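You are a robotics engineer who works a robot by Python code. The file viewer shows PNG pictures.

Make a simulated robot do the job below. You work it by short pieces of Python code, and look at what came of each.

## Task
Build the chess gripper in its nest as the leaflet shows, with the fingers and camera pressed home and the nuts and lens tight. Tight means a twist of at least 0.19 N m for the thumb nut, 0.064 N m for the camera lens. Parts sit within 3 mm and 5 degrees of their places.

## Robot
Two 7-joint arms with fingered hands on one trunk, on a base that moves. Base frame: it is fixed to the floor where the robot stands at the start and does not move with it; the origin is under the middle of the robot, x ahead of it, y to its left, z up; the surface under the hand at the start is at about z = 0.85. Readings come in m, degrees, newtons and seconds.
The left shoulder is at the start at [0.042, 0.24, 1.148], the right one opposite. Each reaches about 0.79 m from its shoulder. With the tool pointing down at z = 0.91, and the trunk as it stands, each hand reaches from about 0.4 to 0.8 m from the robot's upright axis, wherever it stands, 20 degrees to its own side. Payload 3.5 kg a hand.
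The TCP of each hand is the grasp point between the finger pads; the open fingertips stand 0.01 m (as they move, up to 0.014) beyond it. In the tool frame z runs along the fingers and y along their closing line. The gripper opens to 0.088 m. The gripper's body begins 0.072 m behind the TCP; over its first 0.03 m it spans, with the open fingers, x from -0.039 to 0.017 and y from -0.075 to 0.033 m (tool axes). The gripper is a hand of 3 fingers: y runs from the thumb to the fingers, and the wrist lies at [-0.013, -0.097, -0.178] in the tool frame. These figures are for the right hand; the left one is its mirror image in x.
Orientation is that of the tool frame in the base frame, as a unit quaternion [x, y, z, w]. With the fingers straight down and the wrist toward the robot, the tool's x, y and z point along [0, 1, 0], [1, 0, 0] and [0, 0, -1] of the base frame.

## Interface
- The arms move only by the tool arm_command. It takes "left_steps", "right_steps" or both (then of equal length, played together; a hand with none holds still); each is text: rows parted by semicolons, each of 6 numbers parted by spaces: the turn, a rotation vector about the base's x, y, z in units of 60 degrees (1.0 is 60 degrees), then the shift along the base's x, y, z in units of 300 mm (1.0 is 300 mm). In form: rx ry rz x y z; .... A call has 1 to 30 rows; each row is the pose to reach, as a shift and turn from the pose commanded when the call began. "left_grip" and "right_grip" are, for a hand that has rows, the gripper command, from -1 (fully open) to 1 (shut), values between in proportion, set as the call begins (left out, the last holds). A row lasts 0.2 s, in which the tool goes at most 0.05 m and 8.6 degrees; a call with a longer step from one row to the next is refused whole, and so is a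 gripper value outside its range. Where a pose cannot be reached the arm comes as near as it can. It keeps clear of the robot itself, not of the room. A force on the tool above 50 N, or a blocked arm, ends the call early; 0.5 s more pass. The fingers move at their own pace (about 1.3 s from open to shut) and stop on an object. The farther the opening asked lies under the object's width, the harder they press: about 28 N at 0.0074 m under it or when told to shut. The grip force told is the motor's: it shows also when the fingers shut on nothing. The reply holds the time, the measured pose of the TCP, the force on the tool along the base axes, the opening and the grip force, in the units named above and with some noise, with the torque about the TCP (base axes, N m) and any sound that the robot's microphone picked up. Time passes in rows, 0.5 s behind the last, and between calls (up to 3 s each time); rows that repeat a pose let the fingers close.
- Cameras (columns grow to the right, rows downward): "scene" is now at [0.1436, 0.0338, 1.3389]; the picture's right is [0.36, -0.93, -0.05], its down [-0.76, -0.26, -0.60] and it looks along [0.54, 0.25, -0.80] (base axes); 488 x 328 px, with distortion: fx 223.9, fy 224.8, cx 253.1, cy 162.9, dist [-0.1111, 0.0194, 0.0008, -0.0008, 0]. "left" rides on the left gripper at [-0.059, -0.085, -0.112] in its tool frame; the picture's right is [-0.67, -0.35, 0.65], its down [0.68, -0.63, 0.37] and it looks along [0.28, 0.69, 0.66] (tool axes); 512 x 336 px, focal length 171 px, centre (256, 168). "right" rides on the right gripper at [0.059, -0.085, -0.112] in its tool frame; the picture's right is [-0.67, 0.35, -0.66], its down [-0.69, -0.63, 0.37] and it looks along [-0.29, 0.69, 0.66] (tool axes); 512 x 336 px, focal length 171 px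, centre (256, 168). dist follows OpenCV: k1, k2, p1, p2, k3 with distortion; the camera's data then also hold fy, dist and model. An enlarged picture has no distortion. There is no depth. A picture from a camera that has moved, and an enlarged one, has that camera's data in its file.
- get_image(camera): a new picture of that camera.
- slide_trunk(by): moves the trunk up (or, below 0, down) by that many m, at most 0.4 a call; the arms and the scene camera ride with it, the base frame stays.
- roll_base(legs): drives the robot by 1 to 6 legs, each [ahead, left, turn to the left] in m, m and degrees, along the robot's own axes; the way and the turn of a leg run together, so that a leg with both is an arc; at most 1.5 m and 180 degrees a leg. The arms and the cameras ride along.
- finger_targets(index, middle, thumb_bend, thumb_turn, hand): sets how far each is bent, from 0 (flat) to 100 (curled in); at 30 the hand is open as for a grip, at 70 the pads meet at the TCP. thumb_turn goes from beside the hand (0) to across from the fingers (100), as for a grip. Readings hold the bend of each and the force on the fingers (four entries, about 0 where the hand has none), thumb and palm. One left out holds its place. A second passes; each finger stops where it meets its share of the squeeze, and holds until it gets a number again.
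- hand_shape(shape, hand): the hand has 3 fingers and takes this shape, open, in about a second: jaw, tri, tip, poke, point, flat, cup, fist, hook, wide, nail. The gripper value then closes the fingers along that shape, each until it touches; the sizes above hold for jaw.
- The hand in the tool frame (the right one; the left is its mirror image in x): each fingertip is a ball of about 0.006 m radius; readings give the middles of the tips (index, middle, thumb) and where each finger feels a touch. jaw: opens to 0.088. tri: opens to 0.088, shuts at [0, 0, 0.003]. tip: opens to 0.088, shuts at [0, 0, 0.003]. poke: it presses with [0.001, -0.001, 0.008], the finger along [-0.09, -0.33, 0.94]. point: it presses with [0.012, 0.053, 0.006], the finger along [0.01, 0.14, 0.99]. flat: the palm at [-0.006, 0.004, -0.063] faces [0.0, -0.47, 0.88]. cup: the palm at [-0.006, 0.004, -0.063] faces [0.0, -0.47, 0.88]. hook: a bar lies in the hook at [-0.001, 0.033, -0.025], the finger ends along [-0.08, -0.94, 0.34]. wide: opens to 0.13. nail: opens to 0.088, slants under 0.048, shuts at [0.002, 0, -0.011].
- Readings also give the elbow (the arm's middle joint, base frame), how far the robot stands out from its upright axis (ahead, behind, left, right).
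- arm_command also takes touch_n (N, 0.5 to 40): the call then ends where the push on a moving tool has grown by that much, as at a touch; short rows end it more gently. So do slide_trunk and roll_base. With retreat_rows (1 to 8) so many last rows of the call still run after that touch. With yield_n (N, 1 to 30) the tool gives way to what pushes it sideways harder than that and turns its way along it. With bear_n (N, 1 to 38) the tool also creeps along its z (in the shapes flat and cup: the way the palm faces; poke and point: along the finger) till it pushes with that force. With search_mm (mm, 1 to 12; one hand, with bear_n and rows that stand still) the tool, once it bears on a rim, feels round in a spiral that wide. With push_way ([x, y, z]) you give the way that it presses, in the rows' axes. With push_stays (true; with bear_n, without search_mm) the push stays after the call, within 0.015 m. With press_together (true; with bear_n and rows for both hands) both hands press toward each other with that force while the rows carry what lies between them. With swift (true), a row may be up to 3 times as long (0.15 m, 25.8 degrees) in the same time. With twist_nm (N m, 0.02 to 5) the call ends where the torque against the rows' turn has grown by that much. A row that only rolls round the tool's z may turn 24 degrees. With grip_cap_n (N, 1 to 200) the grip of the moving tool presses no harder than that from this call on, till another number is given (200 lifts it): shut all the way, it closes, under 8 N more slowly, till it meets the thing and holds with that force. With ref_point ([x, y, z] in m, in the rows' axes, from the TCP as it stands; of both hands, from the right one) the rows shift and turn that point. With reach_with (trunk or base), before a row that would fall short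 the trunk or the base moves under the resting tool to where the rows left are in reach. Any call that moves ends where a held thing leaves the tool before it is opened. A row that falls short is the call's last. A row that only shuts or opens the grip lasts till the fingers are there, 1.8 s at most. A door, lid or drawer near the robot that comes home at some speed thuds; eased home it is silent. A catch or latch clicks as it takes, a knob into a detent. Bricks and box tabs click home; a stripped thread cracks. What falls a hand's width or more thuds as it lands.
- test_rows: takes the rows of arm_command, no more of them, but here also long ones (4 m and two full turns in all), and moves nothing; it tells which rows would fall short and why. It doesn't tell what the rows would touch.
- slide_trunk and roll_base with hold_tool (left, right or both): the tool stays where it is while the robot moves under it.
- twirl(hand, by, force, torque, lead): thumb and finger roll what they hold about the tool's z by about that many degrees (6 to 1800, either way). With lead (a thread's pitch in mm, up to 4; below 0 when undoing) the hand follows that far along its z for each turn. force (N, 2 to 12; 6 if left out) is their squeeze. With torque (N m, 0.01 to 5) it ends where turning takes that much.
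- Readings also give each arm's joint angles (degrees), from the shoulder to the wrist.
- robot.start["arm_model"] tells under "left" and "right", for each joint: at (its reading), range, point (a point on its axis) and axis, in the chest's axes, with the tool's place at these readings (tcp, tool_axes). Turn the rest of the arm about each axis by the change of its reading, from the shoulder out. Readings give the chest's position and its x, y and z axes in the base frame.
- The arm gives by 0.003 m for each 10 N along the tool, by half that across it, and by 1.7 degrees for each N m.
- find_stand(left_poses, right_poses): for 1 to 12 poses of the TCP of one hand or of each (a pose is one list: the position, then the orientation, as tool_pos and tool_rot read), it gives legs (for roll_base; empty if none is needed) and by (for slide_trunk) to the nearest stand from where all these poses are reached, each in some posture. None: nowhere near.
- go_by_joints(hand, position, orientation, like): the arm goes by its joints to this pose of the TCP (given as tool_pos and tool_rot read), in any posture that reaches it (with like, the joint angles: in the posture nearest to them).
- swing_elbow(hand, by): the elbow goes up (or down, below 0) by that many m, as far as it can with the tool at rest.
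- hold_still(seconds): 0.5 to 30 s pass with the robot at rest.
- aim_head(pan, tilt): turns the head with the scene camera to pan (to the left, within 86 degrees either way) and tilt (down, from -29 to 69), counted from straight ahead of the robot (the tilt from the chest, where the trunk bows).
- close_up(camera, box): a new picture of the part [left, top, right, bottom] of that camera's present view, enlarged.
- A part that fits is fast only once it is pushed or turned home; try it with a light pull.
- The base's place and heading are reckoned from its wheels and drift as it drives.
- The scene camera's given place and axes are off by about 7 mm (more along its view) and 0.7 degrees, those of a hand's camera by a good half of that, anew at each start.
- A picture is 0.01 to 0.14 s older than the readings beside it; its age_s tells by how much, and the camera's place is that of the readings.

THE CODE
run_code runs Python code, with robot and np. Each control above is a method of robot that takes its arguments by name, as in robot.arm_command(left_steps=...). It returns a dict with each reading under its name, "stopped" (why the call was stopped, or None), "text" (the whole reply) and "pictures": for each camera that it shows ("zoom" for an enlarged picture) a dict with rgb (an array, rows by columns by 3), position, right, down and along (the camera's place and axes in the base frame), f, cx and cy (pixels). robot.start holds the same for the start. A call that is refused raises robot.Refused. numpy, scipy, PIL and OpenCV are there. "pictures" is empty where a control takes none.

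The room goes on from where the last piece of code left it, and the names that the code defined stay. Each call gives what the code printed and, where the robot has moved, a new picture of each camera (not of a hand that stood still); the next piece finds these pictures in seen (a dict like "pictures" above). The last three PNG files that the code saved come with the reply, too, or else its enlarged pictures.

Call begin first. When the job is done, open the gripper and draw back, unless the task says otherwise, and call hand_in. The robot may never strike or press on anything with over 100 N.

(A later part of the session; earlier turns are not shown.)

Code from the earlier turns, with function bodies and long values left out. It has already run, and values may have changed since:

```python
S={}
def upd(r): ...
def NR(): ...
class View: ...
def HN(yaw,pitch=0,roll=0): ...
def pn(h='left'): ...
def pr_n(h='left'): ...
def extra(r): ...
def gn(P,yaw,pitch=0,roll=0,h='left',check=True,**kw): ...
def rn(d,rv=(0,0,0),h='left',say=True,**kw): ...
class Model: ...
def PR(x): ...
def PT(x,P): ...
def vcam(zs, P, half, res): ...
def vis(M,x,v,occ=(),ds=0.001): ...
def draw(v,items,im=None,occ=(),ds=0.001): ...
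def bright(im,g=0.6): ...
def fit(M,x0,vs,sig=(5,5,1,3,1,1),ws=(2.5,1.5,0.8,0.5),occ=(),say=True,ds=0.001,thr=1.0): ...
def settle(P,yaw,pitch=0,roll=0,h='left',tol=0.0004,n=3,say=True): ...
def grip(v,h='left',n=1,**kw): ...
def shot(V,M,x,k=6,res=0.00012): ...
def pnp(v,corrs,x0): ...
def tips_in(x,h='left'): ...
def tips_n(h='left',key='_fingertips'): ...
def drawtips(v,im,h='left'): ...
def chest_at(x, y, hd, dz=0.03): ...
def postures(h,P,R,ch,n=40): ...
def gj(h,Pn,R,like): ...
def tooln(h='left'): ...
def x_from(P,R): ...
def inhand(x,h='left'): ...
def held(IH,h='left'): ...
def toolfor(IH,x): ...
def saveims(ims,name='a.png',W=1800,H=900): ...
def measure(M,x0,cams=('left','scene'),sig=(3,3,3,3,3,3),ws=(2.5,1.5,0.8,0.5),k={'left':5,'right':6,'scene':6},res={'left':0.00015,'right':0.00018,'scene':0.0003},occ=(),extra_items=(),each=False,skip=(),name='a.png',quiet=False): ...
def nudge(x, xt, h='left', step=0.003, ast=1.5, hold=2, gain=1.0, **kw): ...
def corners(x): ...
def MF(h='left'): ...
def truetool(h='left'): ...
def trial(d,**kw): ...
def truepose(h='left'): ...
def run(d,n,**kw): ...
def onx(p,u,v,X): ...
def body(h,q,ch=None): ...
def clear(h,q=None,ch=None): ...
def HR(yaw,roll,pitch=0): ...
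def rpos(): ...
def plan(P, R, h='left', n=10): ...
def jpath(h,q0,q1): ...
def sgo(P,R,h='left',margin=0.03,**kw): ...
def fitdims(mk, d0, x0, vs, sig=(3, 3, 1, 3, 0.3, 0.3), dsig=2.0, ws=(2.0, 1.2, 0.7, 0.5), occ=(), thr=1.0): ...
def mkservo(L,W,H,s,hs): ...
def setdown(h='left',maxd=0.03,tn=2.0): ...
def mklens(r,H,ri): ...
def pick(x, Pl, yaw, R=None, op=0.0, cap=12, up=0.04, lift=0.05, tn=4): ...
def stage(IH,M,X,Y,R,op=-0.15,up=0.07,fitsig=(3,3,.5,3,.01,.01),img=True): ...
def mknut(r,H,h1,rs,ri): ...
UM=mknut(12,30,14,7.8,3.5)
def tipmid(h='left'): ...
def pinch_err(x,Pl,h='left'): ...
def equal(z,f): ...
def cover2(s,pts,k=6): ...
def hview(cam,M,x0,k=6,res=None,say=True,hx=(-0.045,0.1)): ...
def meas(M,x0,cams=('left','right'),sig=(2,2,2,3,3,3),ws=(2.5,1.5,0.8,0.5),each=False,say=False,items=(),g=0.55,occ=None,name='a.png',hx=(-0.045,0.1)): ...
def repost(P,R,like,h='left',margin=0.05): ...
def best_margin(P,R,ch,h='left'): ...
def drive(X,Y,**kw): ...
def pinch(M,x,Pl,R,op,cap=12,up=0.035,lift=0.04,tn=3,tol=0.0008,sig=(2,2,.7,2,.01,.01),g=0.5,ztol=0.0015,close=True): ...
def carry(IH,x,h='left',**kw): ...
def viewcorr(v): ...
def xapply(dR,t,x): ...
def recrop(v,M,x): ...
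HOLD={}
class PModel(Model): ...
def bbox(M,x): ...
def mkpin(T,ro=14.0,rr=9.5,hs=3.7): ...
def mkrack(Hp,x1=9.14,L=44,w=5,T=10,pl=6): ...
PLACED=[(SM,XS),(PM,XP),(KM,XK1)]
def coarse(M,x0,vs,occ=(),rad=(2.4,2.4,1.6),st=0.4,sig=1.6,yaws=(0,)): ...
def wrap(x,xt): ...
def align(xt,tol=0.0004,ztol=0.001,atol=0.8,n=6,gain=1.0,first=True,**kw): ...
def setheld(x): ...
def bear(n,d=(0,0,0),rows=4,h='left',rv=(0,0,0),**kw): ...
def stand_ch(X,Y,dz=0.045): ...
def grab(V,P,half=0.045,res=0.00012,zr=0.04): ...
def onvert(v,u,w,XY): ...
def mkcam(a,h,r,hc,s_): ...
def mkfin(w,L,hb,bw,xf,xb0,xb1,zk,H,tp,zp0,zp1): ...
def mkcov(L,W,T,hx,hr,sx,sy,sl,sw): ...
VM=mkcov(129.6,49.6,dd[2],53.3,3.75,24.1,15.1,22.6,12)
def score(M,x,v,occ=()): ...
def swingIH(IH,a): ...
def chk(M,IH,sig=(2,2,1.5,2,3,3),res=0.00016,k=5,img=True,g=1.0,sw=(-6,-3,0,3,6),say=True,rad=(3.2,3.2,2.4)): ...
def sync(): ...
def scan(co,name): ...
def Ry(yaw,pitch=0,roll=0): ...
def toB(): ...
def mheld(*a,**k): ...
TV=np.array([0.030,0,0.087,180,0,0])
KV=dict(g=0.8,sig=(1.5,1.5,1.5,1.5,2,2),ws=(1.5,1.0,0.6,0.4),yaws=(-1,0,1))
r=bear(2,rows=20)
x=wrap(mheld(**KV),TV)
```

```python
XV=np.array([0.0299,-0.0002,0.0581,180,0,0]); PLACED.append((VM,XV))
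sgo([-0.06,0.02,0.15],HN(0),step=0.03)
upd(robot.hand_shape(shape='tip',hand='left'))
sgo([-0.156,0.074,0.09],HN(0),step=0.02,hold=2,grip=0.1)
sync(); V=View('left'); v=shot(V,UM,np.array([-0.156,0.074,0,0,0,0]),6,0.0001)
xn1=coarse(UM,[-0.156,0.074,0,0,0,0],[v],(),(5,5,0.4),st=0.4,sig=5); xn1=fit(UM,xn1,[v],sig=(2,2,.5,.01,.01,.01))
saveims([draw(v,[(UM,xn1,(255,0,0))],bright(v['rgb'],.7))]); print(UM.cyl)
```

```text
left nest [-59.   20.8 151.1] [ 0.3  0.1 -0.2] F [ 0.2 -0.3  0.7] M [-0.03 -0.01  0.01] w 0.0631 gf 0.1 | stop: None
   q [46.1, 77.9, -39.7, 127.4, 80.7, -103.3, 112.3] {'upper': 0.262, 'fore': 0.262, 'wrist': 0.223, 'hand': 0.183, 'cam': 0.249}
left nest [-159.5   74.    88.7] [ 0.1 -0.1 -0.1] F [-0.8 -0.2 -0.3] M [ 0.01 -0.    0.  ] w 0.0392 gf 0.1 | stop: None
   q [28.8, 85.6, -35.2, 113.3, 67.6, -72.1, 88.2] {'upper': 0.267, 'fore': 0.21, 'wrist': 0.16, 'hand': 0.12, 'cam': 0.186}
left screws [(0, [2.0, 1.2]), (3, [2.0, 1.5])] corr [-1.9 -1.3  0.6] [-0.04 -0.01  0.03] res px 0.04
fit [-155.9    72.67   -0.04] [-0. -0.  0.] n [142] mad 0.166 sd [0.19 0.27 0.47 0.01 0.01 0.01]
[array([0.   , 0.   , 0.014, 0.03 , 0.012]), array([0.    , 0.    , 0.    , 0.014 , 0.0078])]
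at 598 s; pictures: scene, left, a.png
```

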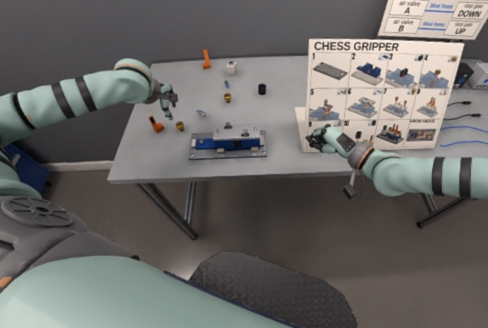

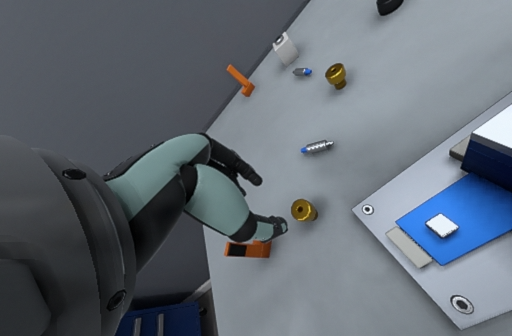

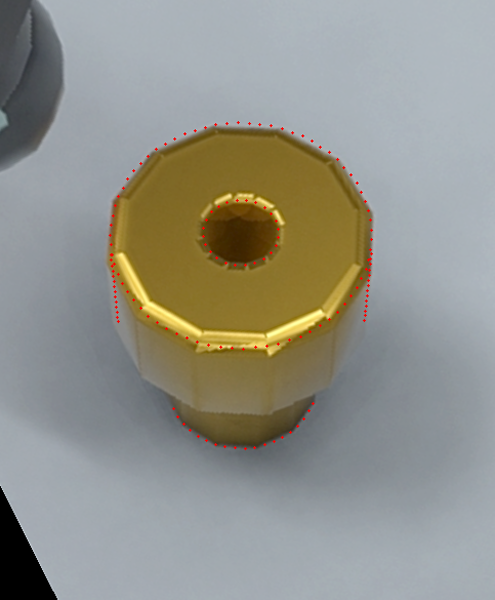

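```python
_Vinit=View.__init__
def _vi(s,cam,*a,**k):
    if cam=='left': sync()
    _Vinit(s,cam,*a,**k)
View.__init__=_vi
x=pinch(UM,xn1,[0,0,0.023],HN(0),op=0.15,sig=(2,2,.7,.01,.01,.01),close=False,tol=0.0006)
V=View('left',fix=False); v=grab(V,tooln()[0],0.032,0.0001,zr=0.02)
saveims([drawtips(v,draw(v,[(UM,x,(255,255,0))],bright(v['rgb'],0.5)))]); print(S['left_fingertips'],tips_in(x))
```

```text
left nest [-155.2   73.    61.7] [-0.3 -0.1 -0.2] F [0.  0.3 0.6] M [-0.   -0.01  0.02] w 0.0379 gf 0.1 | stop: None
   q [27.5, 82.1, -36.6, 111.7, 63.0, -70.7, 88.2] {'upper': 0.247, 'fore': 0.183, 'wrist': 0.133, 'hand': 0.093, 'cam': 0.159}
fit [-154.68   74.03   -0.23] [-0. -0.  0.] n [122] mad 0.13 sd [0.3  0.49 0.84 0.01 0.01 0.01]
err tool [ 0.9  0.  -0.3]
err tool [0.1 0.5 1.3]
[[-0.0001, 0.0249, 0.0032], [0.006, -0.0031, -0.0388], [0.0001, -0.0251, 0.0022]] [[0.4, 25.4, 23.6], [-6.2, -2.5, 65.6], [-0.2, -24.6, 24.6]]
at 602 s; pictures: scene, left, a.png
```

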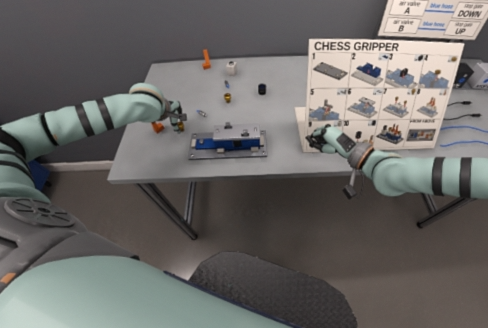

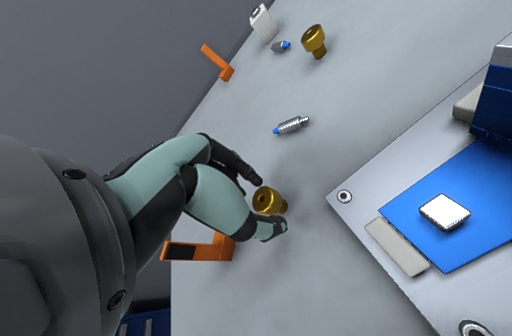

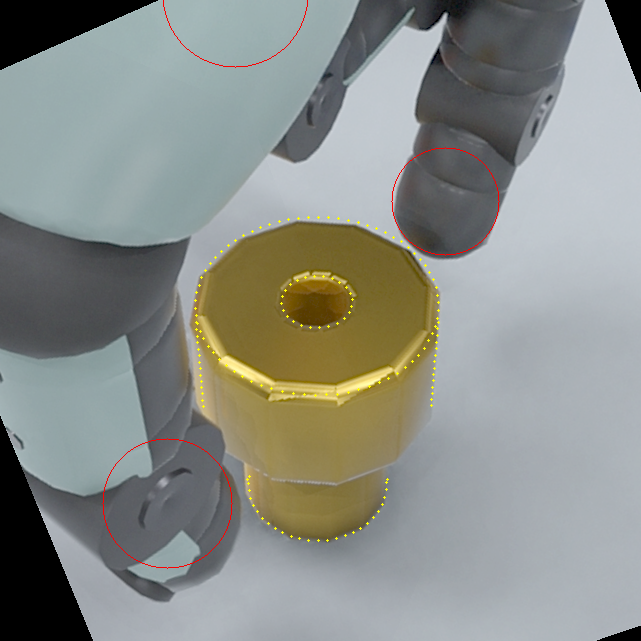

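```python
def closelift(M,x,cap=12,lift=0.04,sig=(1.5,1.5,.7,.01,3,3),g=0.5):
    grip(1,n=4,grip_cap_n=cap); print(S.get('left_touch'))
    V=View('left',fix=False); v=shot(V,M,x,6,0.0001); x=fit(M,x,[v],sig=(2,2,.4,sig[3],1,1)); IH=inhand(x)
    rn([0,0,lift],step=0.006,hold=2); print(S.get('left_touch'),MF())
    V=View('left',fix=False); x0=held(IH); v=shot(V,M,x0,6,0.0001); x=fit(M,x0,[v],sig=sig); IH=inhand(x); print('in hand',(IH[0]*1e3).round(1))
    saveims([draw(v,[(M,x,(255,255,0))],bright(v['rgb'],g))],'b.png',H=500); HOLD.update(M=M,IH=IH)
    return IH
IH=closelift(UM,x)
TN1=np.array([-0.023,0,0.079,0,0,0])
sgo([-0.14,0.06,0.135],HN(5),step=0.015)
x_=held(IH); TN1[3]=x_[3]+5
carry(IH,TN1+[0,0,0.02,0,0,0],step=0.015); carry(IH,TN1+[0,0,0.005,0,0,0],step=0.005,hold=2,touch_n=3)
KU=dict(g=0.6,sig=(1.5,1.5,1.5,.01,3,3),ws=(1.5,1.0,0.6,0.4))
x=mheld(each=True,say=True,**KU)
```

```text
left nest [-156.4   75.1   24.6] [-0.3 -0.1 -0.2] F [-0.2  0.1  0.1] M [-0.06  0.02  0.  ] w 0.0197 gf 12.1 | stop: None
    ["left joints allow a turn about the tool's z of: [30.0, -60.0]"]
   bend [62.0, 98.0, 60.0, 100.0] ff [10.3, 0.0, 0.0, 0.0, 10.3, 0.1] tips [[-0.2, 13.8, 2.8], [6.8, -3.0, -46.1], [1.1, -16.4, 1.9]]
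[[-0.0009, 0.0107, 0.0037], None, [0.0023, -0.0131, 0.0018]]
fit [-156.53   73.51   -0.21] [-0.   -0.11 -0.33] n [114] mad 0.157 sd [0.3  0.39 0.38 0.01 0.66 0.57]
left nest [-155.8   74.5   63.9] [-0.4 -0.   0.3] F [-0.8 -0.  -0.8] M [ 0.02  0.01 -0.02] w 0.0197 gf 12.4 | stop: None
    ["left joints allow a turn about the tool's z of: [290.0, -60.0]"]
[[-0.0016, 0.0112, 0.003], None, [0.0012, -0.0131, 0.0023]] [ 0.2  0.1 -0.4]
fit [-155.76   74.22   37.68] [ 0.09 -1.89 -0.24] n [111] mad 0.204 sd [0.35 0.49 0.63 0.01 0.91 0.66]
in hand [ 0.2 -0.6 26.4]
left nest [-140.    60.6  136.2] [5.3 0.2 0.1] F [ 0.4 -0.8 -0.5] M [ 0.01 -0.   -0.01] w 0.0197 gf 11.9 | stop: None
   q [35.1, 86.9, -34.1, 119.2, 76.0, -86.8, 100.0] {'upper': 0.282, 'fore': 0.257, 'wrist': 0.207, 'hand': 0.167, 'cam': 0.233}
left nest [-22.2   0.  124.8] [10.1  1.6  0.5] F [0.1 0.4 0.4] M [0.   0.03 0.01] w 0.0197 gf 12.1 | stop: None
   q [51.8, 66.6, -49.1, 128.3, 83.0, -124.3, 138.7] {'upper': 0.228, 'fore': 0.228, 'wrist': 0.194, 'hand': 0.156, 'cam': 0.206}
left nest [-23.3   0.7 110.2] [10.   1.9  0.4] F [-0.   0.2 -1.8] M [0.   0.03 0.01] w 0.0197 gf 12.0 | stop: None
   q [49.9, 65.6, -49.8, 127.7, 79.2, -122.6, 137.7] {'upper': 0.218, 'fore': 0.218, 'wrist': 0.179, 'hand': 0.142, 'cam': 0.202}
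  left n 2 housing at [-0.09  0.36 -0.49] [-0.03  0.   -0.03]
  right n 0 housing at [0.7  2.33 0.46] [-0.08  0.01 -0.17]
guess [-23.14  -1.91  84.91] [10.4   0.08 -0.19] coarse [ 0.8 -0.8  0. ] 0.0
fit [-22.53  -2.57  84.57] [10.4  -0.67 -0.39] n [119] mad 0.145 sd [0.63 0.76 0.84 0.01 0.93 0.81]
fit [-22.28  -2.3   85.13] [10.4  -0.28  0.41] n [80] mad 0.064 sd [1.13 0.81 0.32 0.01 1.49 1.84]
fit [-22.58  -2.4   85.14] [10.4   0.12  0.18] n [115, 83] mad 0.104 sd [0.28 0.29 0.17 0.01 0.68 0.67]
at 610 s; pictures: scene, left, b.png, a.png
```

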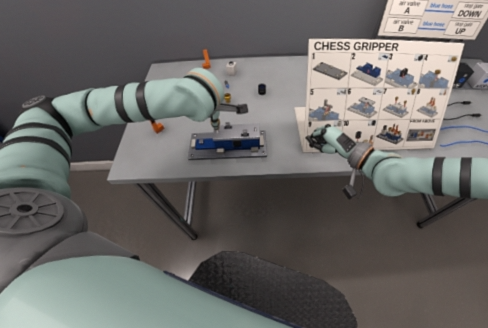

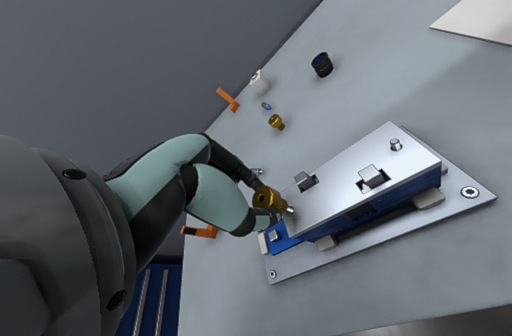

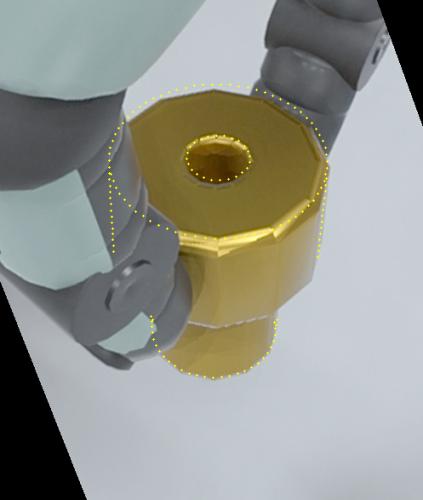

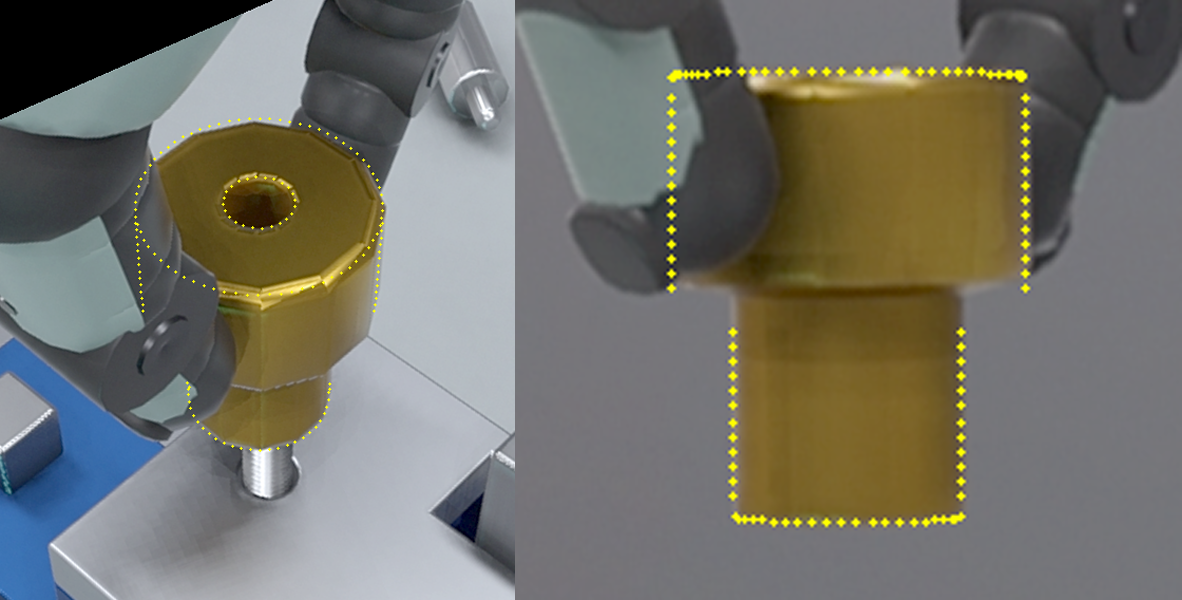

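```python
STM=Model().cylinder(0,0,0,8.8,2.95,rings=()).circle(0,0,9.8,2.0)
xs1=meas(STM,[-0.023,0,0.0663,0,0,0],sig=(1,1,.5,.01,.01,.01),ws=(1.0,0.6,0.4),occ=[(UM,x)],name='b.png')
xs2=meas(STM,[0.083,0,0.0663,0,0,0],sig=(1,1,.5,.01,.01,.01),ws=(1.0,0.6,0.4),occ=[(UM,x)],name='top.png')
x=align([-0.023,0,0.0785,x[3],0,0],tol=0.0004,ztol=0.001,atol=1.2,n=5,**KU)
```

```text
fit [-23.16  -0.2   66.32] [ 0.  0. -0.] n [8, 19] mad 0.148 sd [0.69 0.68 0.39 0.01 0.01 0.01]
fit [83.37  0.21 66.34] [-0. -0.  0.] n [35, 22] mad 0.046 sd [0.19 0.28 0.29 0.01 0.01 0.01]
fit [-23.78   0.04  78.53] [10.92  0.21  0.82] n [103, 99] mad 0.109 sd [0.29 0.3  0.14 0.01 0.69 0.63]
fit [-23.65   0.2   78.52] [10.9   0.14  0.31] n [102, 79] mad 0.135 sd [0.29 0.32 0.18 0.01 0.78 0.69]
fit [-22.27  -0.46  78.81] [10.87  0.1   0.21] n [103, 82] mad 0.122 sd [0.29 0.3  0.18 0.01 0.72 0.67]
fit [-22.47  -0.15  78.81] [10.9   0.04  0.12] n [106, 81] mad 0.133 sd [0.29 0.3  0.18 0.01 0.74 0.68]
fit [-23.52   0.65  77.93] [10.9  -0.    0.49] n [105, 78] mad 0.118 sd [0.28 0.29 0.19 0.01 0.72 0.66]
F [-0.3  0.4 -1. ]
at 614 s; pictures: scene, left, b.png, top.png, a.png
```

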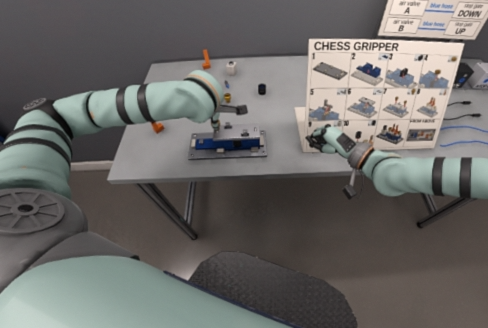

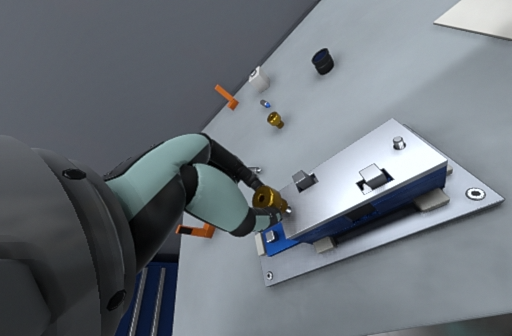

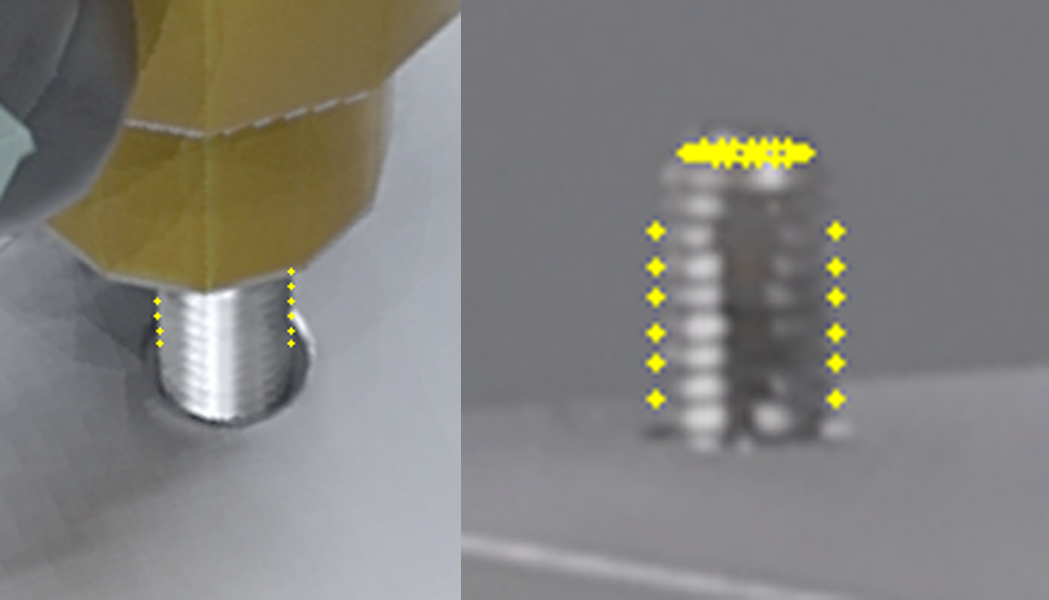

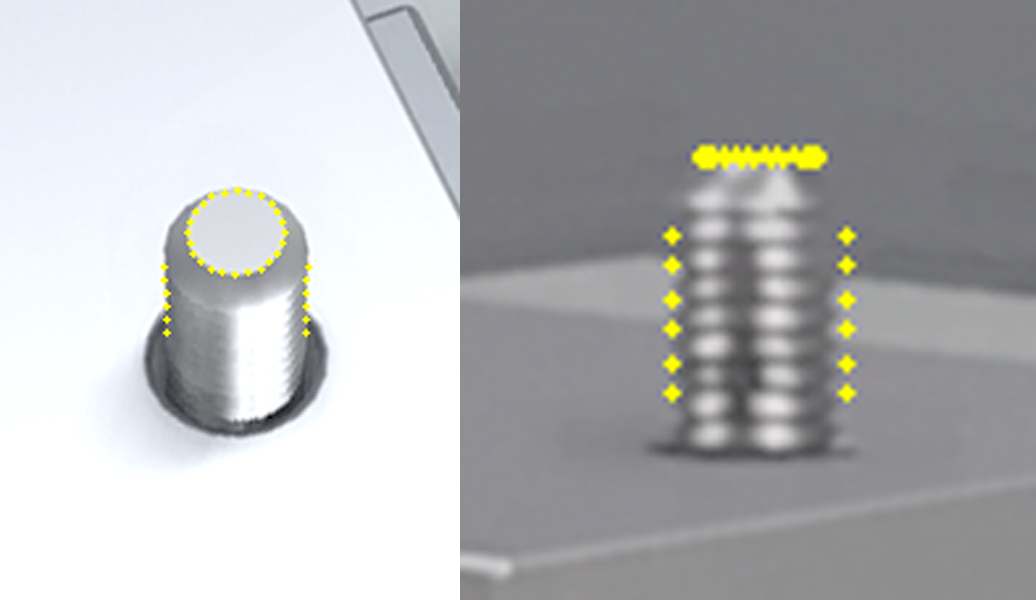

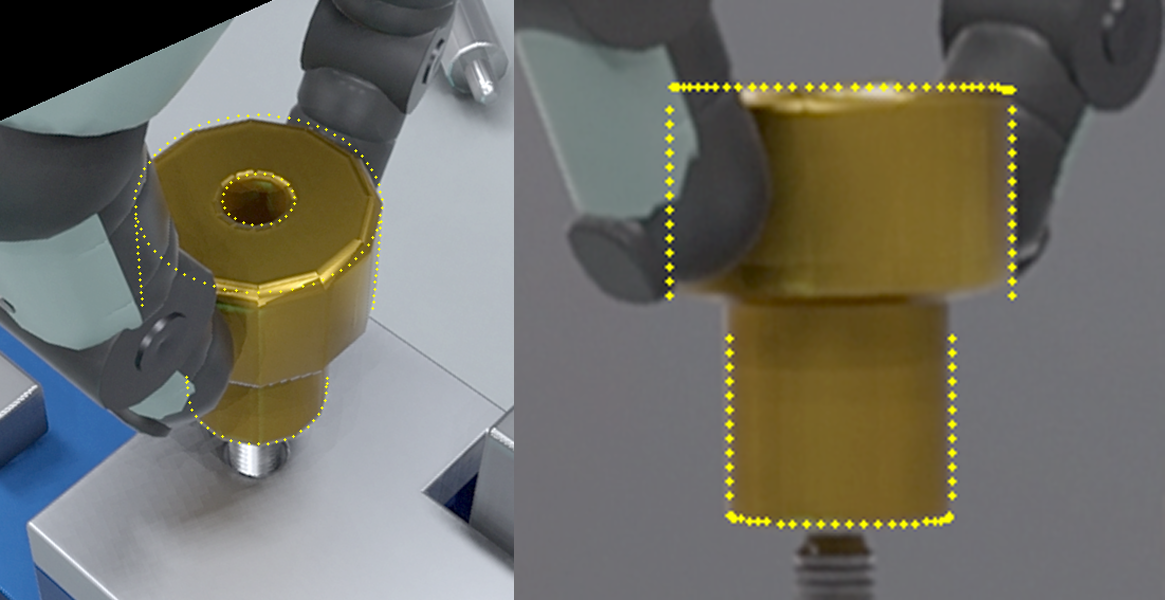

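```python
r=bear(2,rows=12,d=(0.0003,-0.0005,0)); pr_n(); extra(r); print(MF())
x=mheld(**KU)
```

```text
left nest [-23.4   3.4  95.3] [10.5  1.8 -0.3] F [0.7 0.8 0.5] M [-0.01  0.02 -0.02] w 0.0197 gf 12.5 | stop: None
    ["left joints allow a turn about the tool's z of: [330.0, -20.0]"]
[ 0.1 -0.1 -1. ]
fit [-22.85  -0.36  70.67] [10.91 -0.77  0.03] n [116, 118] mad 0.121 sd [0.27 0.26 0.13 0.01 0.61 0.61]
at 617 s; pictures: scene, left, a.png
```

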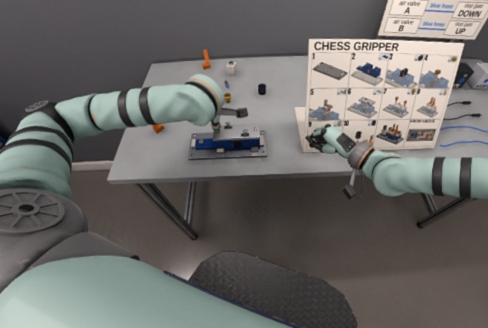

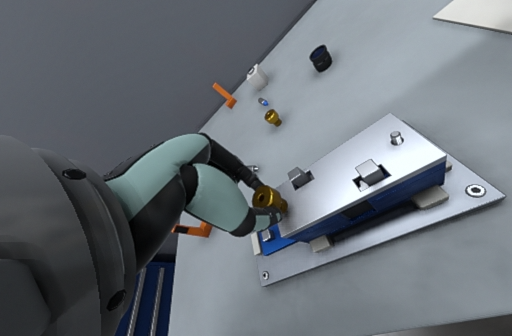

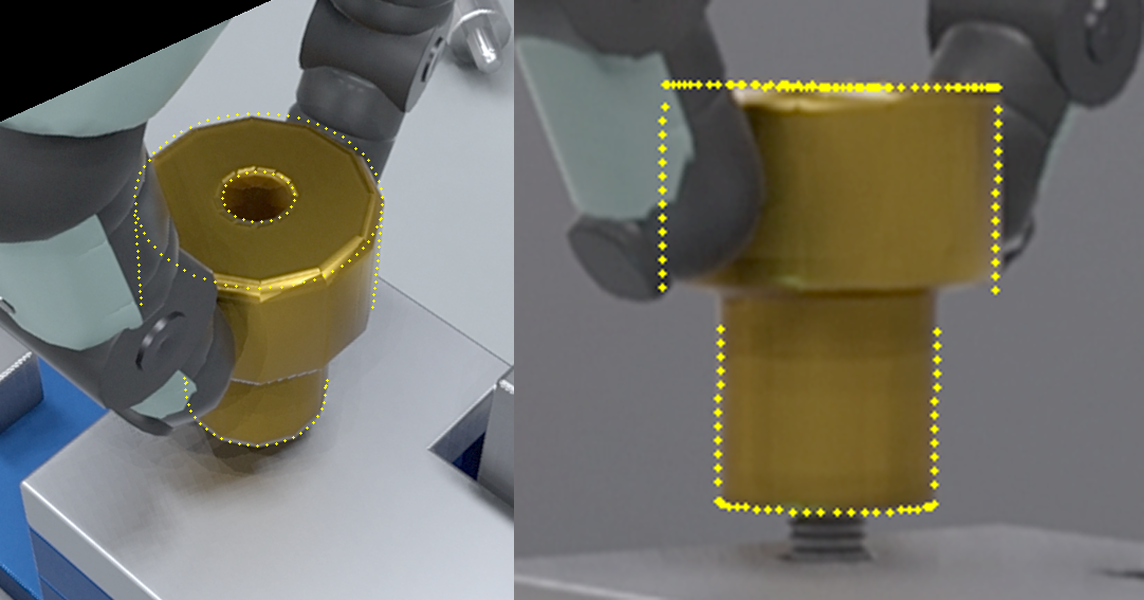

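```python
r=bear(2,rows=12); pr_n(); extra(r); print(MF())
x=mheld(**KU)
r=bear(3,rows=8); pr_n(); extra(r); print(MF())
x=mheld(**KU)
```

```text
left nest [-23.4   3.6  95.3] [10.5  1.6 -0.3] F [-0.2 -0.9  1.4] M [-0.02  0.02  0.  ] w 0.0195 gf 11.7 | stop: None
    ["left joints allow a turn about the tool's z of: [330.0, -20.0]"]
[0.2 0.3 1.2]
fit [-22.81  -0.43  70.66] [10.92 -1.05  0.02] n [117, 88] mad 0.131 sd [0.27 0.27 0.17 0.01 0.66 0.64]
left nest [-23.4   3.3  95. ] [10.5  1.8 -0.3] F [0.5 1.6 3.4] M [-0.03 -0.01  0.03] w 0.0195 gf 12.1 | stop: None
    ["left joints allow a turn about the tool's z of: [330.0, -20.0]"]
[0.2 0.3 1.9]
fit [-22.84  -0.35  70.47] [10.94 -2.21 -0.95] n [104, 81] mad 0.112 sd [0.28 0.27 0.19 0.01 0.64 0.65]
at 621 s; pictures: scene, a.png
```

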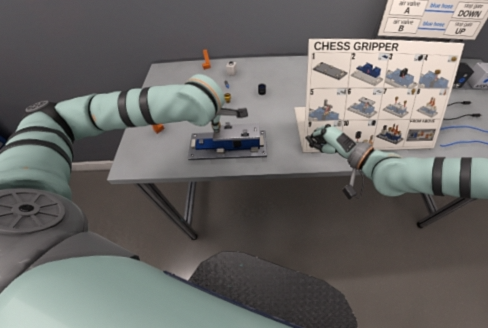

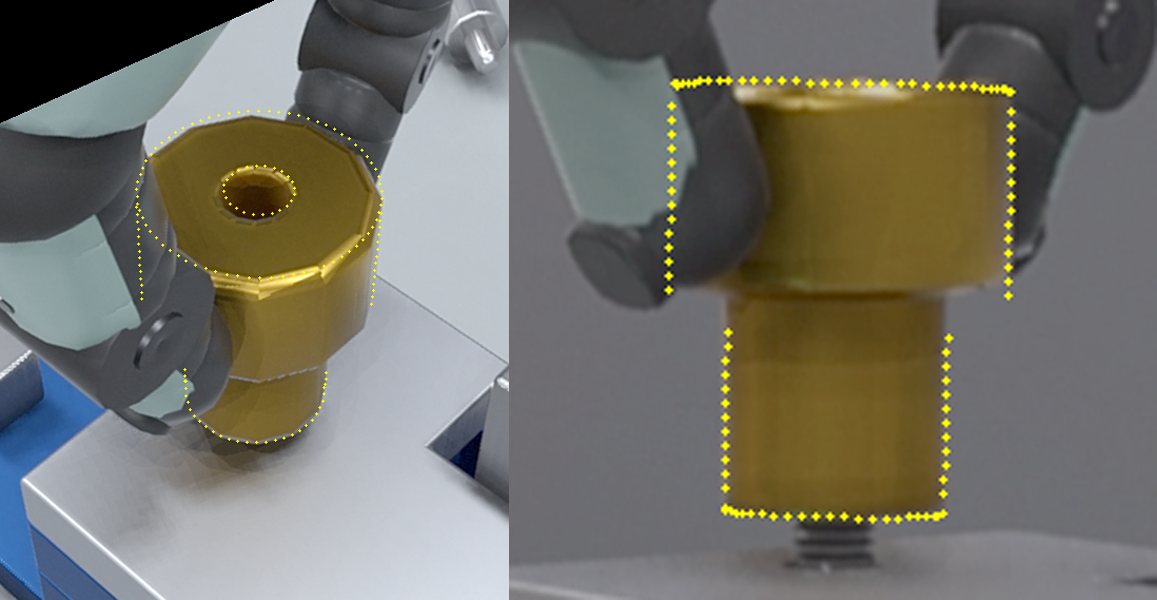

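```python
r=upd(robot.twirl(hand='left',by=360,force=6,torque=0.1,lead=1.0)); print(r['text']); pr_n()
x=meas(UM,[-0.023,0,0.0698,0,0,0],sig=(1,1,1.5,.01,1,1),ws=(1.5,1,0.6,0.4),g=0.6)
```

```text
time_s: 645.6
left_tool_pos: [0.2507, 0.1924, 0.9429]
left_tool_rot: [0.485, 0.874, 0.011, 0.009]
left_contact_force: [0.5, 0.5, 0.2]
left_moment: [0.0, 0.02, 0.04]
left_gripper_width: 0.028
left_finger_force: 0.1
left_shape: tip
left_bend: [57.0, 96.0, 57.0, 100.0]
left_finger forces: [0.0, 0.0, 0.0, 0.0, 0.0, 0.0]
left_fingertips: [[0.0001, 0.019, 0.0029], [0.0071, -0.0018, -0.0432], [-0.0004, -0.0209, 0.0025]]
left_joint angles: [47.8, 64.7, -50.3, 126.2, 75.1, -119.8, 136.4]
left_elbow: [0.015, 0.4024, 1.1163]
right_tool_pos: [0.2847, -0.0605, 0.9392]
right_tool_rot: [0.229, 0.895, 0.371, 0.095]
right_contact_force: [0.1, 0.4, 0.6]
right_moment: [-0.02, -0.02, 0.01]
right_gripper_width: 0.0805
right_finger_force: 0.0
right_shape: fist
right_bend: [100.0, 100.0, 85.0, 84.0]
right_finger forces: [0.1, 0.1, 0.0, 0.0, 0.0, 0.0]
right_fingertips: [[0.0051, -0.003, -0.0493], [-0.0083, -0.0053, -0.0488], [0.017, 0.0155, -0.016]]
right_joint angles: [82.3, 47.6, -108.5, 102.5, 95.6, 38.3, -32.1]
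right_elbow: [0.122, -0.4452, 1.1809]
trunk travel left (down, up): [-0.273, 0.182]
robot x, y, heading: [-0.2008, -0.072, 0.1]
stands out: [0.507, 0.26, 0.543, 0.447]
chest position: [-0.2051, -0.0735, 1.1977]
chest axes: [[0.9958, -0.0001, -0.0913], [0.0001, 1.0, -0.0005], [0.0913, 0.0005, 0.9958]]
head pan, tilt: [20.0, 52.0]
fingers rolled: 360.0
strokes: 12
left nest [-22.8   2.7  92.7] [10.5  1.6 -0.3] F [-0.3  0.6  0.2] M [-0.02  0.01  0.04] w 0.028 gf 0.1 | stop: None
fit [-22.91  -0.23  69.47] [ 0.   -0.32 -0.09] n [130, 138] mad 0.102 sd [0.24 0.24 0.1  0.01 0.45 0.45]
at 646 s; pictures: scene, left, a.png
```

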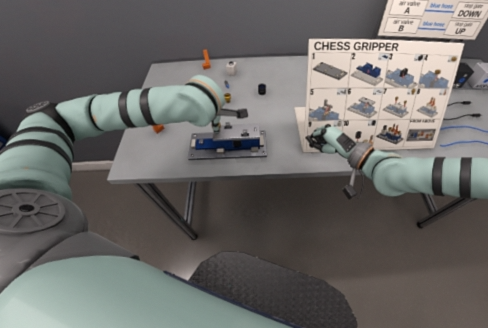

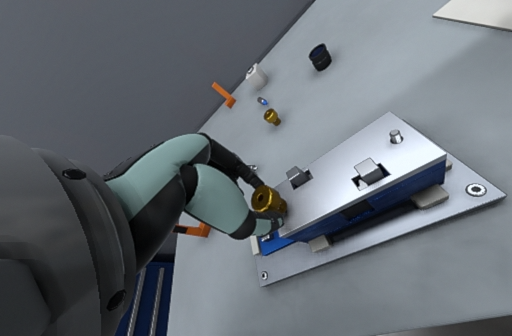

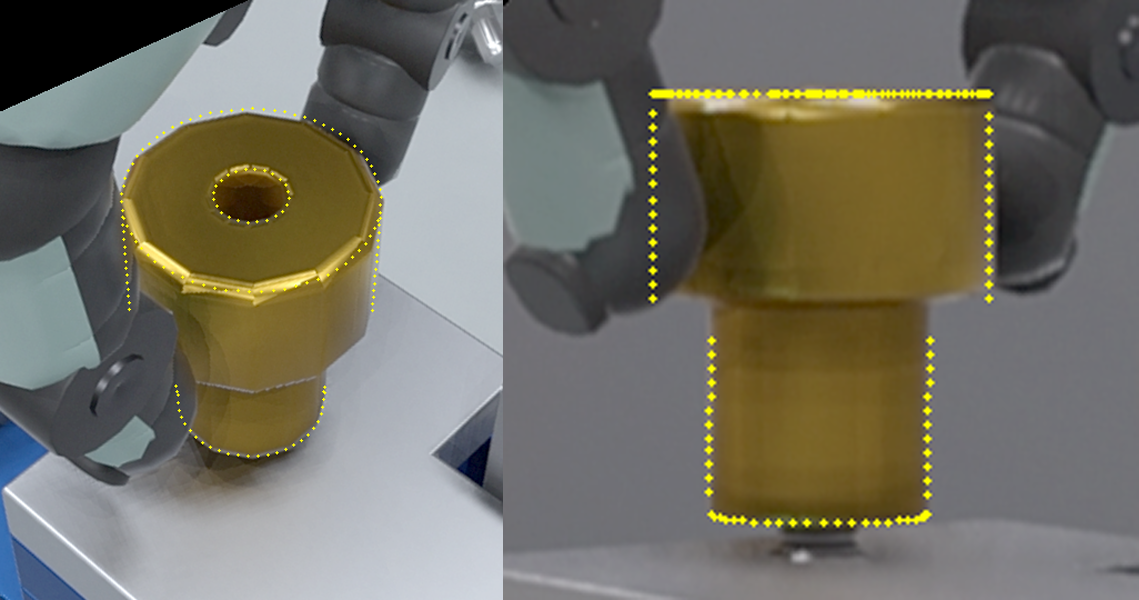

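```python
def tw(by,**k):
    r=upd(robot.twirl(hand='left',by=by,**k)); t=r['text'].split('\n'); i=[j for j,l in enumerate(t) if l.startswith('head pan')][0]; print(t[i+1:],r['stopped'],r.get('sound')); pr_n(); return r
def recentre(x,zl,R=None,tol=0.0007):
    # put the open pinch on the part's axis at height zl, by the hand camera alone
    for i in range(4):
        V=View('left',fix=False); v=shot(V,HOLD['M'],x,6,0.0001); x=coarse(HOLD['M'],x,[v],(),(3,3,1.2),sig=3); x=fit(HOLD['M'],x,[v],sig=(2,2,.7,.01,.01,.01),say=False)
        e=pinch_err(x,[0,0,zl]); et=tooln()[1].inv().apply(e); print('err tool',(et*1e3).round(1))
        rv=(0,0,0) if (R is None or i) else np.degrees((NR().inv()*R*tooln()[1].inv()).as_rotvec())
        if abs(et[0])<tol and abs(et[1])<0.0012 and abs(et[2])<0.0015 and not np.any(rv): break
        rn(e*0.8,rv,hold=1,say=False)
    return x
x=recentre(x,0.023,HN(10))
r=tw(900,force=6,torque=0.1,lead=1.0)
x=meas(UM,[-0.023,0,0.0672,0,0,0],sig=(1,1,1.5,.01,1,1),ws=(1.5,1,0.6,0.4),g=0.6)
```

```text
err tool [-0.4  0.3 -0.9]
err tool [0.8 1.7 1.8]
err tool [0.8 1.1 1.2]
err tool [0.2 0.2 1.2]
['fingers rolled: 895.0', 'strokes: 30', 'stopped: the twist at the wrist rose to the torque asked for'] the twist at the wrist rose to the torque asked for None
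left nest [-24.4   6.   90.8] [9.5 0.3 0.2] F [ 0.4 -0.7  1. ] M [ 0.02 -0.01  0.01] w 0.0418 gf 0.1 | stop: the twist at the wrist rose to the torque asked for
fit [-23.25   0.06  66.7 ] [-0.   -0.39 -0.27] n [146, 148] mad 0.097 sd [0.24 0.24 0.1  0.01 0.46 0.44]
at 723 s; pictures: scene, left, a.png
```

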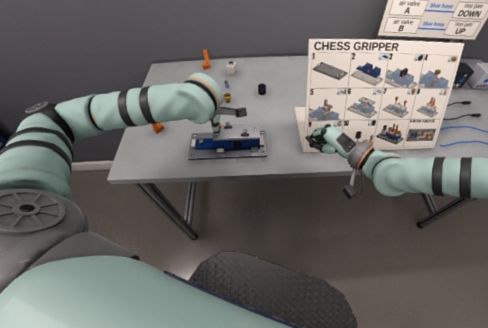

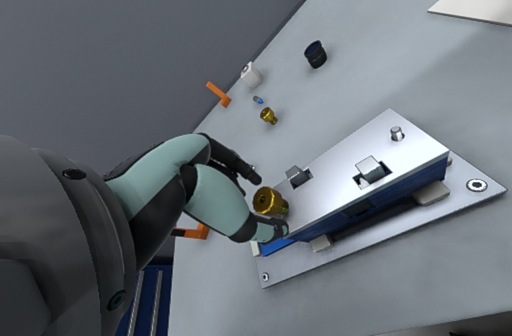

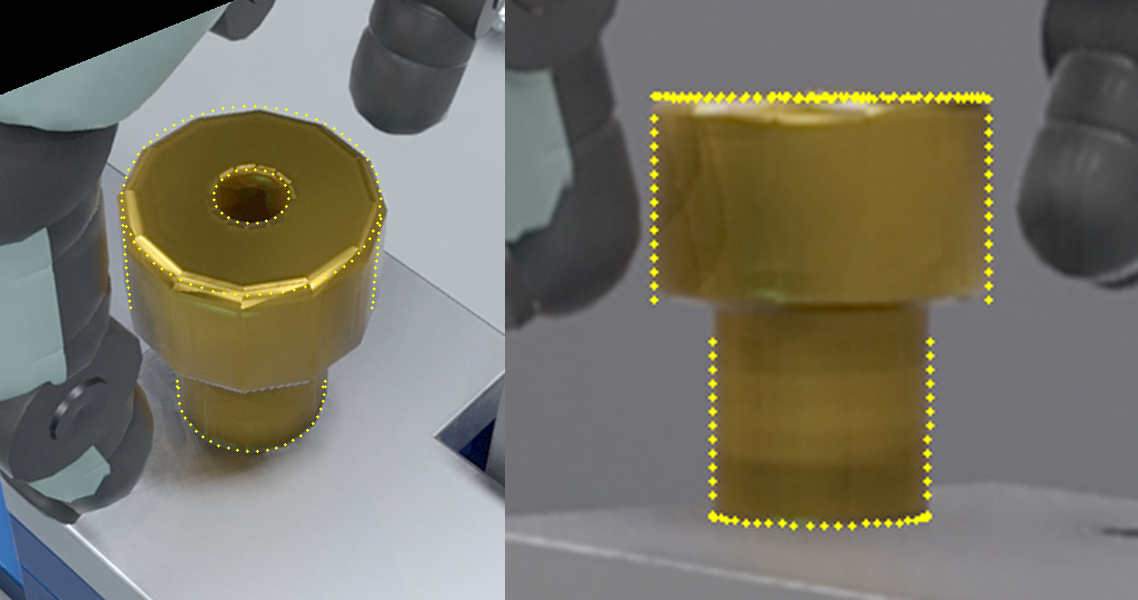

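```python
def wrench(n=5,h='left'):
    F=[];M=[]
    for i in range(n):
        r=upd(robot.hold_still(seconds=0.5)); F.append(r[h+'_contact_force']); M.append(r[h+'_moment'])
    return NR().inv().apply(np.mean(F,0)),NR().inv().apply(np.mean(M,0))
def nutangle(x,N=12,r=12.0,z=29.0):
    # turn angle of the 12-sided head, modulo 30 degrees
    V=View('left',fix=False); v=shot(V,UM,x,6,0.0001); x=fit(UM,coarse(UM,x,[v],(),(3,3,1.2),sig=3),[v],sig=(2,2,.7,.01,.01,.01),say=False)
    M=Model().circle(0,0,z,r,n=N).cylinder(0,0,14,28,11,rings=()); M.cyl=[]
    best=max((score(M,fit(M,np.r_[x[:3],a,0,0],[v],sig=(.5,.5,.3,.01,.01,.01),ws=(0.5,),say=False),v),a) for a in np.arange(0,30,3.))
    xx=fit(M,np.r_[x[:3],best[1],0,0],[v],sig=(.5,.5,.3,3,.01,.01),ws=(0.6,0.4,0.3),say=False)
    return xx,draw(v,[(M,xx,(255,0,0))],bright(v['rgb'],.6))
x=recentre(x,0.022); xx0,im0=nutangle(x); print('angle',xx0[3])
F0,M0=wrench(8); print(F0.round(2),M0.round(3))
grip(1,n=6,grip_cap_n=200); F,M=wrench(); print(F.round(2),(M-M0).round(3))
r=rn([0,0,0],[0,0,-6],ast=1,hold=2,twist_nm=0.22); F,M=wrench(); print(F.round(2),(M-M0).round(3),S['left_touch'])
xx1,im1=nutangle(x); print('angle',xx1[3]); saveims([im0,im1])
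```

```text
err tool [-0.6 -1.4  1.4]
err tool [-0.3  0.2  0.6]
angle 11.978227158743481
[-0.2  -0.27 -0.15] [0.007 0.004 0.009]
left nest [-23.8   3.6  89.3] [9.2 0.1 0.2] F [0.9 0.4 0.8] M [ 0.02 -0.01 -0.05] w 0.0134 gf 27.3 | stop: None
    ["left joints allow a turn about the tool's z of: [330.0, -20.0]"]
   bend [63.0, 100.0, 61.0, 100.0] ff [27.0, 0.0, 0.0, 0.0, 26.1, 0.0] tips [[1.1, 13.0, 2.7], [7.7, -1.5, -48.4], [0.0, -15.8, 2.6]]
[ 0.44  0.69 -0.1 ] [ 0.033 -0.    -0.067]
left nest [-24.9   4.2  89.8] [3.3 0.2 0.4] F [-2.6 -1.   0.1] M [ 0.06  0.02 -0.04] w 0.0129 gf 28.4 | stop: None
    ["left joints allow a turn about the tool's z of: [320.0, -30.0]"]
[-2.17 -0.89  0.06] [-0.007  0.011  0.017] [[-0.0002, 0.0093, 0.0032], None, [-0.0008, -0.0122, 0.0017]]
angle 8.973796580420956
at 736 s; pictures: scene, left, a.png
```

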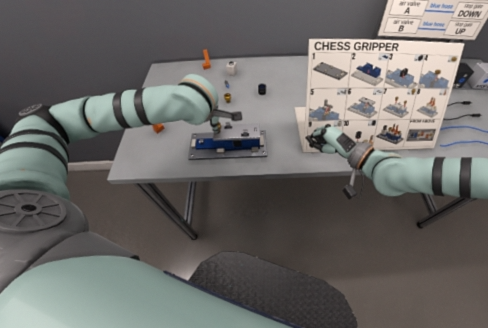

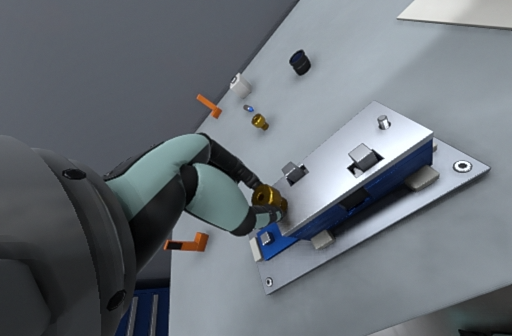

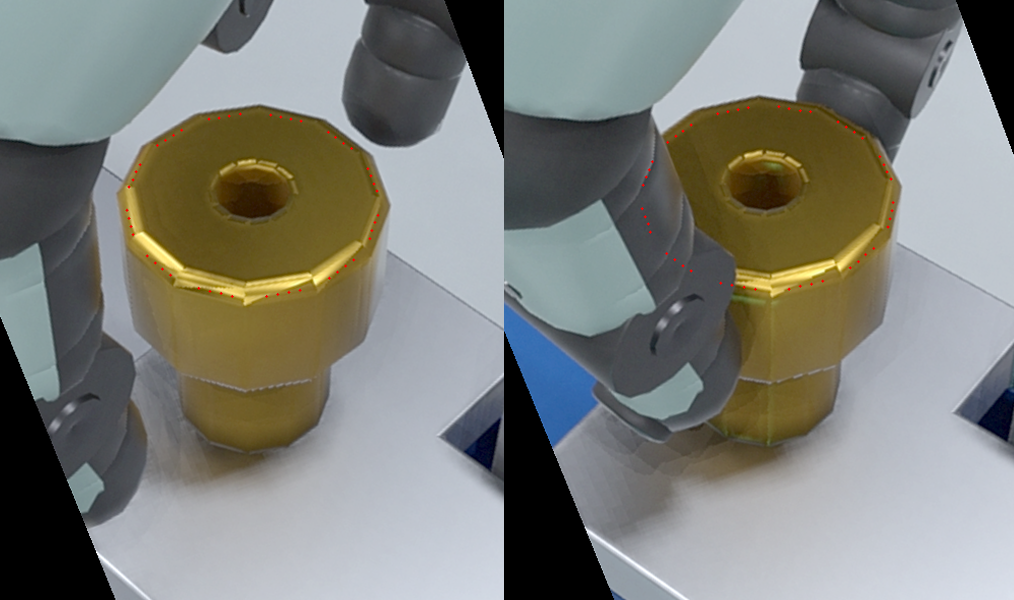

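```python
def tighten(goal,stepdeg=8,nmax=8,lim=0.3,nw=4):
    for i in range(nmax):
        F,M=wrench(nw) if i==0 else (F,M); t=(M-M0)[2]
        if t>=goal: break
        d=np.clip((F-F0)*0.00012,-0.0006,0.0006); d[2]=0
        r=rn(d,[0,0,-stepdeg],ast=1.5,hold=1,twist_nm=max(0.06,lim-t),say=False); F,M=wrench(nw)
        print('yaw',pn()[1][0].round(1),'F',F.round(1),'Mz',(M-M0)[2].round(3),S['left_finger forces'],(np.array(S['left_fingertips'])[[0,2]]*1e3).round(1).tolist(),r['stopped'],r.get('sound'))
        if r['stopped']: break
tighten(0.24,nmax=5)
xx2,im2=nutangle(x); print('angle',xx2[3]); saveims([im2])
```

```text
yaw -4.2 F [-2.   1.4  0.2] Mz 0.141 [28.3, 0.0, 0.0, 0.0, 26.8, 0.0] [[0.8, 13.5, 3.3], [-2.0, -16.6, 1.9]] None None
yaw -12.4 F [-1.7  2.2  0. ] Mz 0.169 [28.7, 0.0, 0.1, 0.1, 26.8, 0.0] [[-0.3, 13.2, 2.6], [-1.4, -16.9, 2.3]] None None
yaw -20.5 F [ 1.1 -0.1  0.2] Mz 0.206 [28.0, 0.0, 0.0, 0.0, 28.0, 0.0] [[-0.3, 13.2, 2.6], [-1.4, -16.9, 2.3]] None None
yaw -28.1 F [ 1.   2.3 -0.4] Mz 0.224 [29.4, 0.0, 0.1, 0.0, 26.6, 0.0] [[-0.3, 13.2, 2.6], [-1.1, -15.8, 3.2]] None None
yaw -36.4 F [ 1.  -1.5  0. ] Mz 0.231 [27.0, 0.0, 0.0, 0.0, 27.1, 0.0] [[0.6, 11.7, 2.0], [-1.1, -15.8, 3.2]] None None
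angle 6.03521597465976
at 756 s; pictures: scene, left, a.png
```

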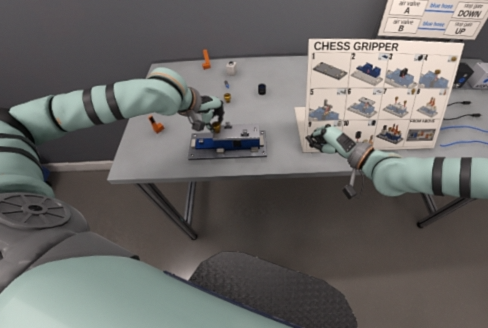

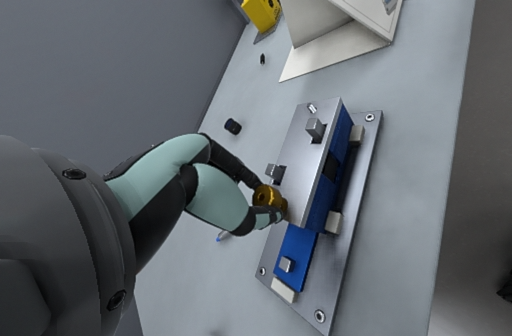

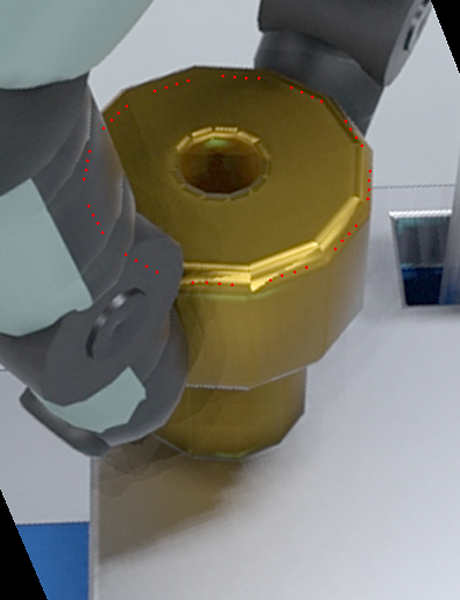

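```python
tighten(0.255,stepdeg=8,nmax=1,lim=0.32,nw=8)
xx3,im3=nutangle(x); print('angle',xx3[3])
rn([0,0,0],[0,0,5],ast=1.5,hold=1); F,M=wrench(4); print((M-M0).round(3))
grip(0.1,n=3); xx4,im4=nutangle(x); print('angle',xx4[3]); F,M=wrench(6); print('free',(M-M0).round(3))
rn([0,0,0.04],step=0.006,touch_n=4)
XN1=meas(UM,[-0.023,0,0.0665,0,0,0],sig=(1,1,1.5,.01,1,1),ws=(1.5,1,0.6,0.4),g=0.6); saveims([im3,im4],'b.png')
```

```text
angle 5.970694651109904
left nest [-23.7   5.8  88.2] [-31.6   0.2  -0.1] F [ 2.2 -1.1  1.1] M [0.03 0.01 0.24] w 0.013 gf 27.7 | stop: None
    ["left joints allow a turn about the tool's z of: [280.0, -60.0]"]
[ 0.011 -0.     0.184]
left nest [-24.3   6.1  88.7] [-31.9   0.1  -0.2] F [-0.1 -0.8  0.1] M [-0.04 -0.04  0.  ] w 0.039 gf 0.0 | stop: None
    ["left joints allow a turn about the tool's z of: [280.0, -60.0]"]
   bend [51.0, 93.0, 52.0, 100.0] ff [0.0, 0.0, 0.1, 0.1, 0.1, 0.1] tips [[0.0, 25.9, 3.6], [7.2, -4.6, -40.1], [-0.2, -26.1, 3.3]]
angle 8.964312185963433
free [ 0.001  0.012 -0.014]
left nest [-24.2   4.9 128.2] [-31.9   0.1  -0.2] F [-0.5  0.1  0.1] M [-0.01  0.   -0.01] w 0.039 gf 0.0 | stop: None
    ["left joints allow a turn about the tool's z of: [130.0, -60.0]"]
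fit [-22.98   0.01  66.65] [ 0.   -0.35  0.01] n [116, 150] mad 0.096 sd [0.22 0.22 0.11 0.01 0.47 0.47]
at 770 s; pictures: scene, left, a.png, b.png
```

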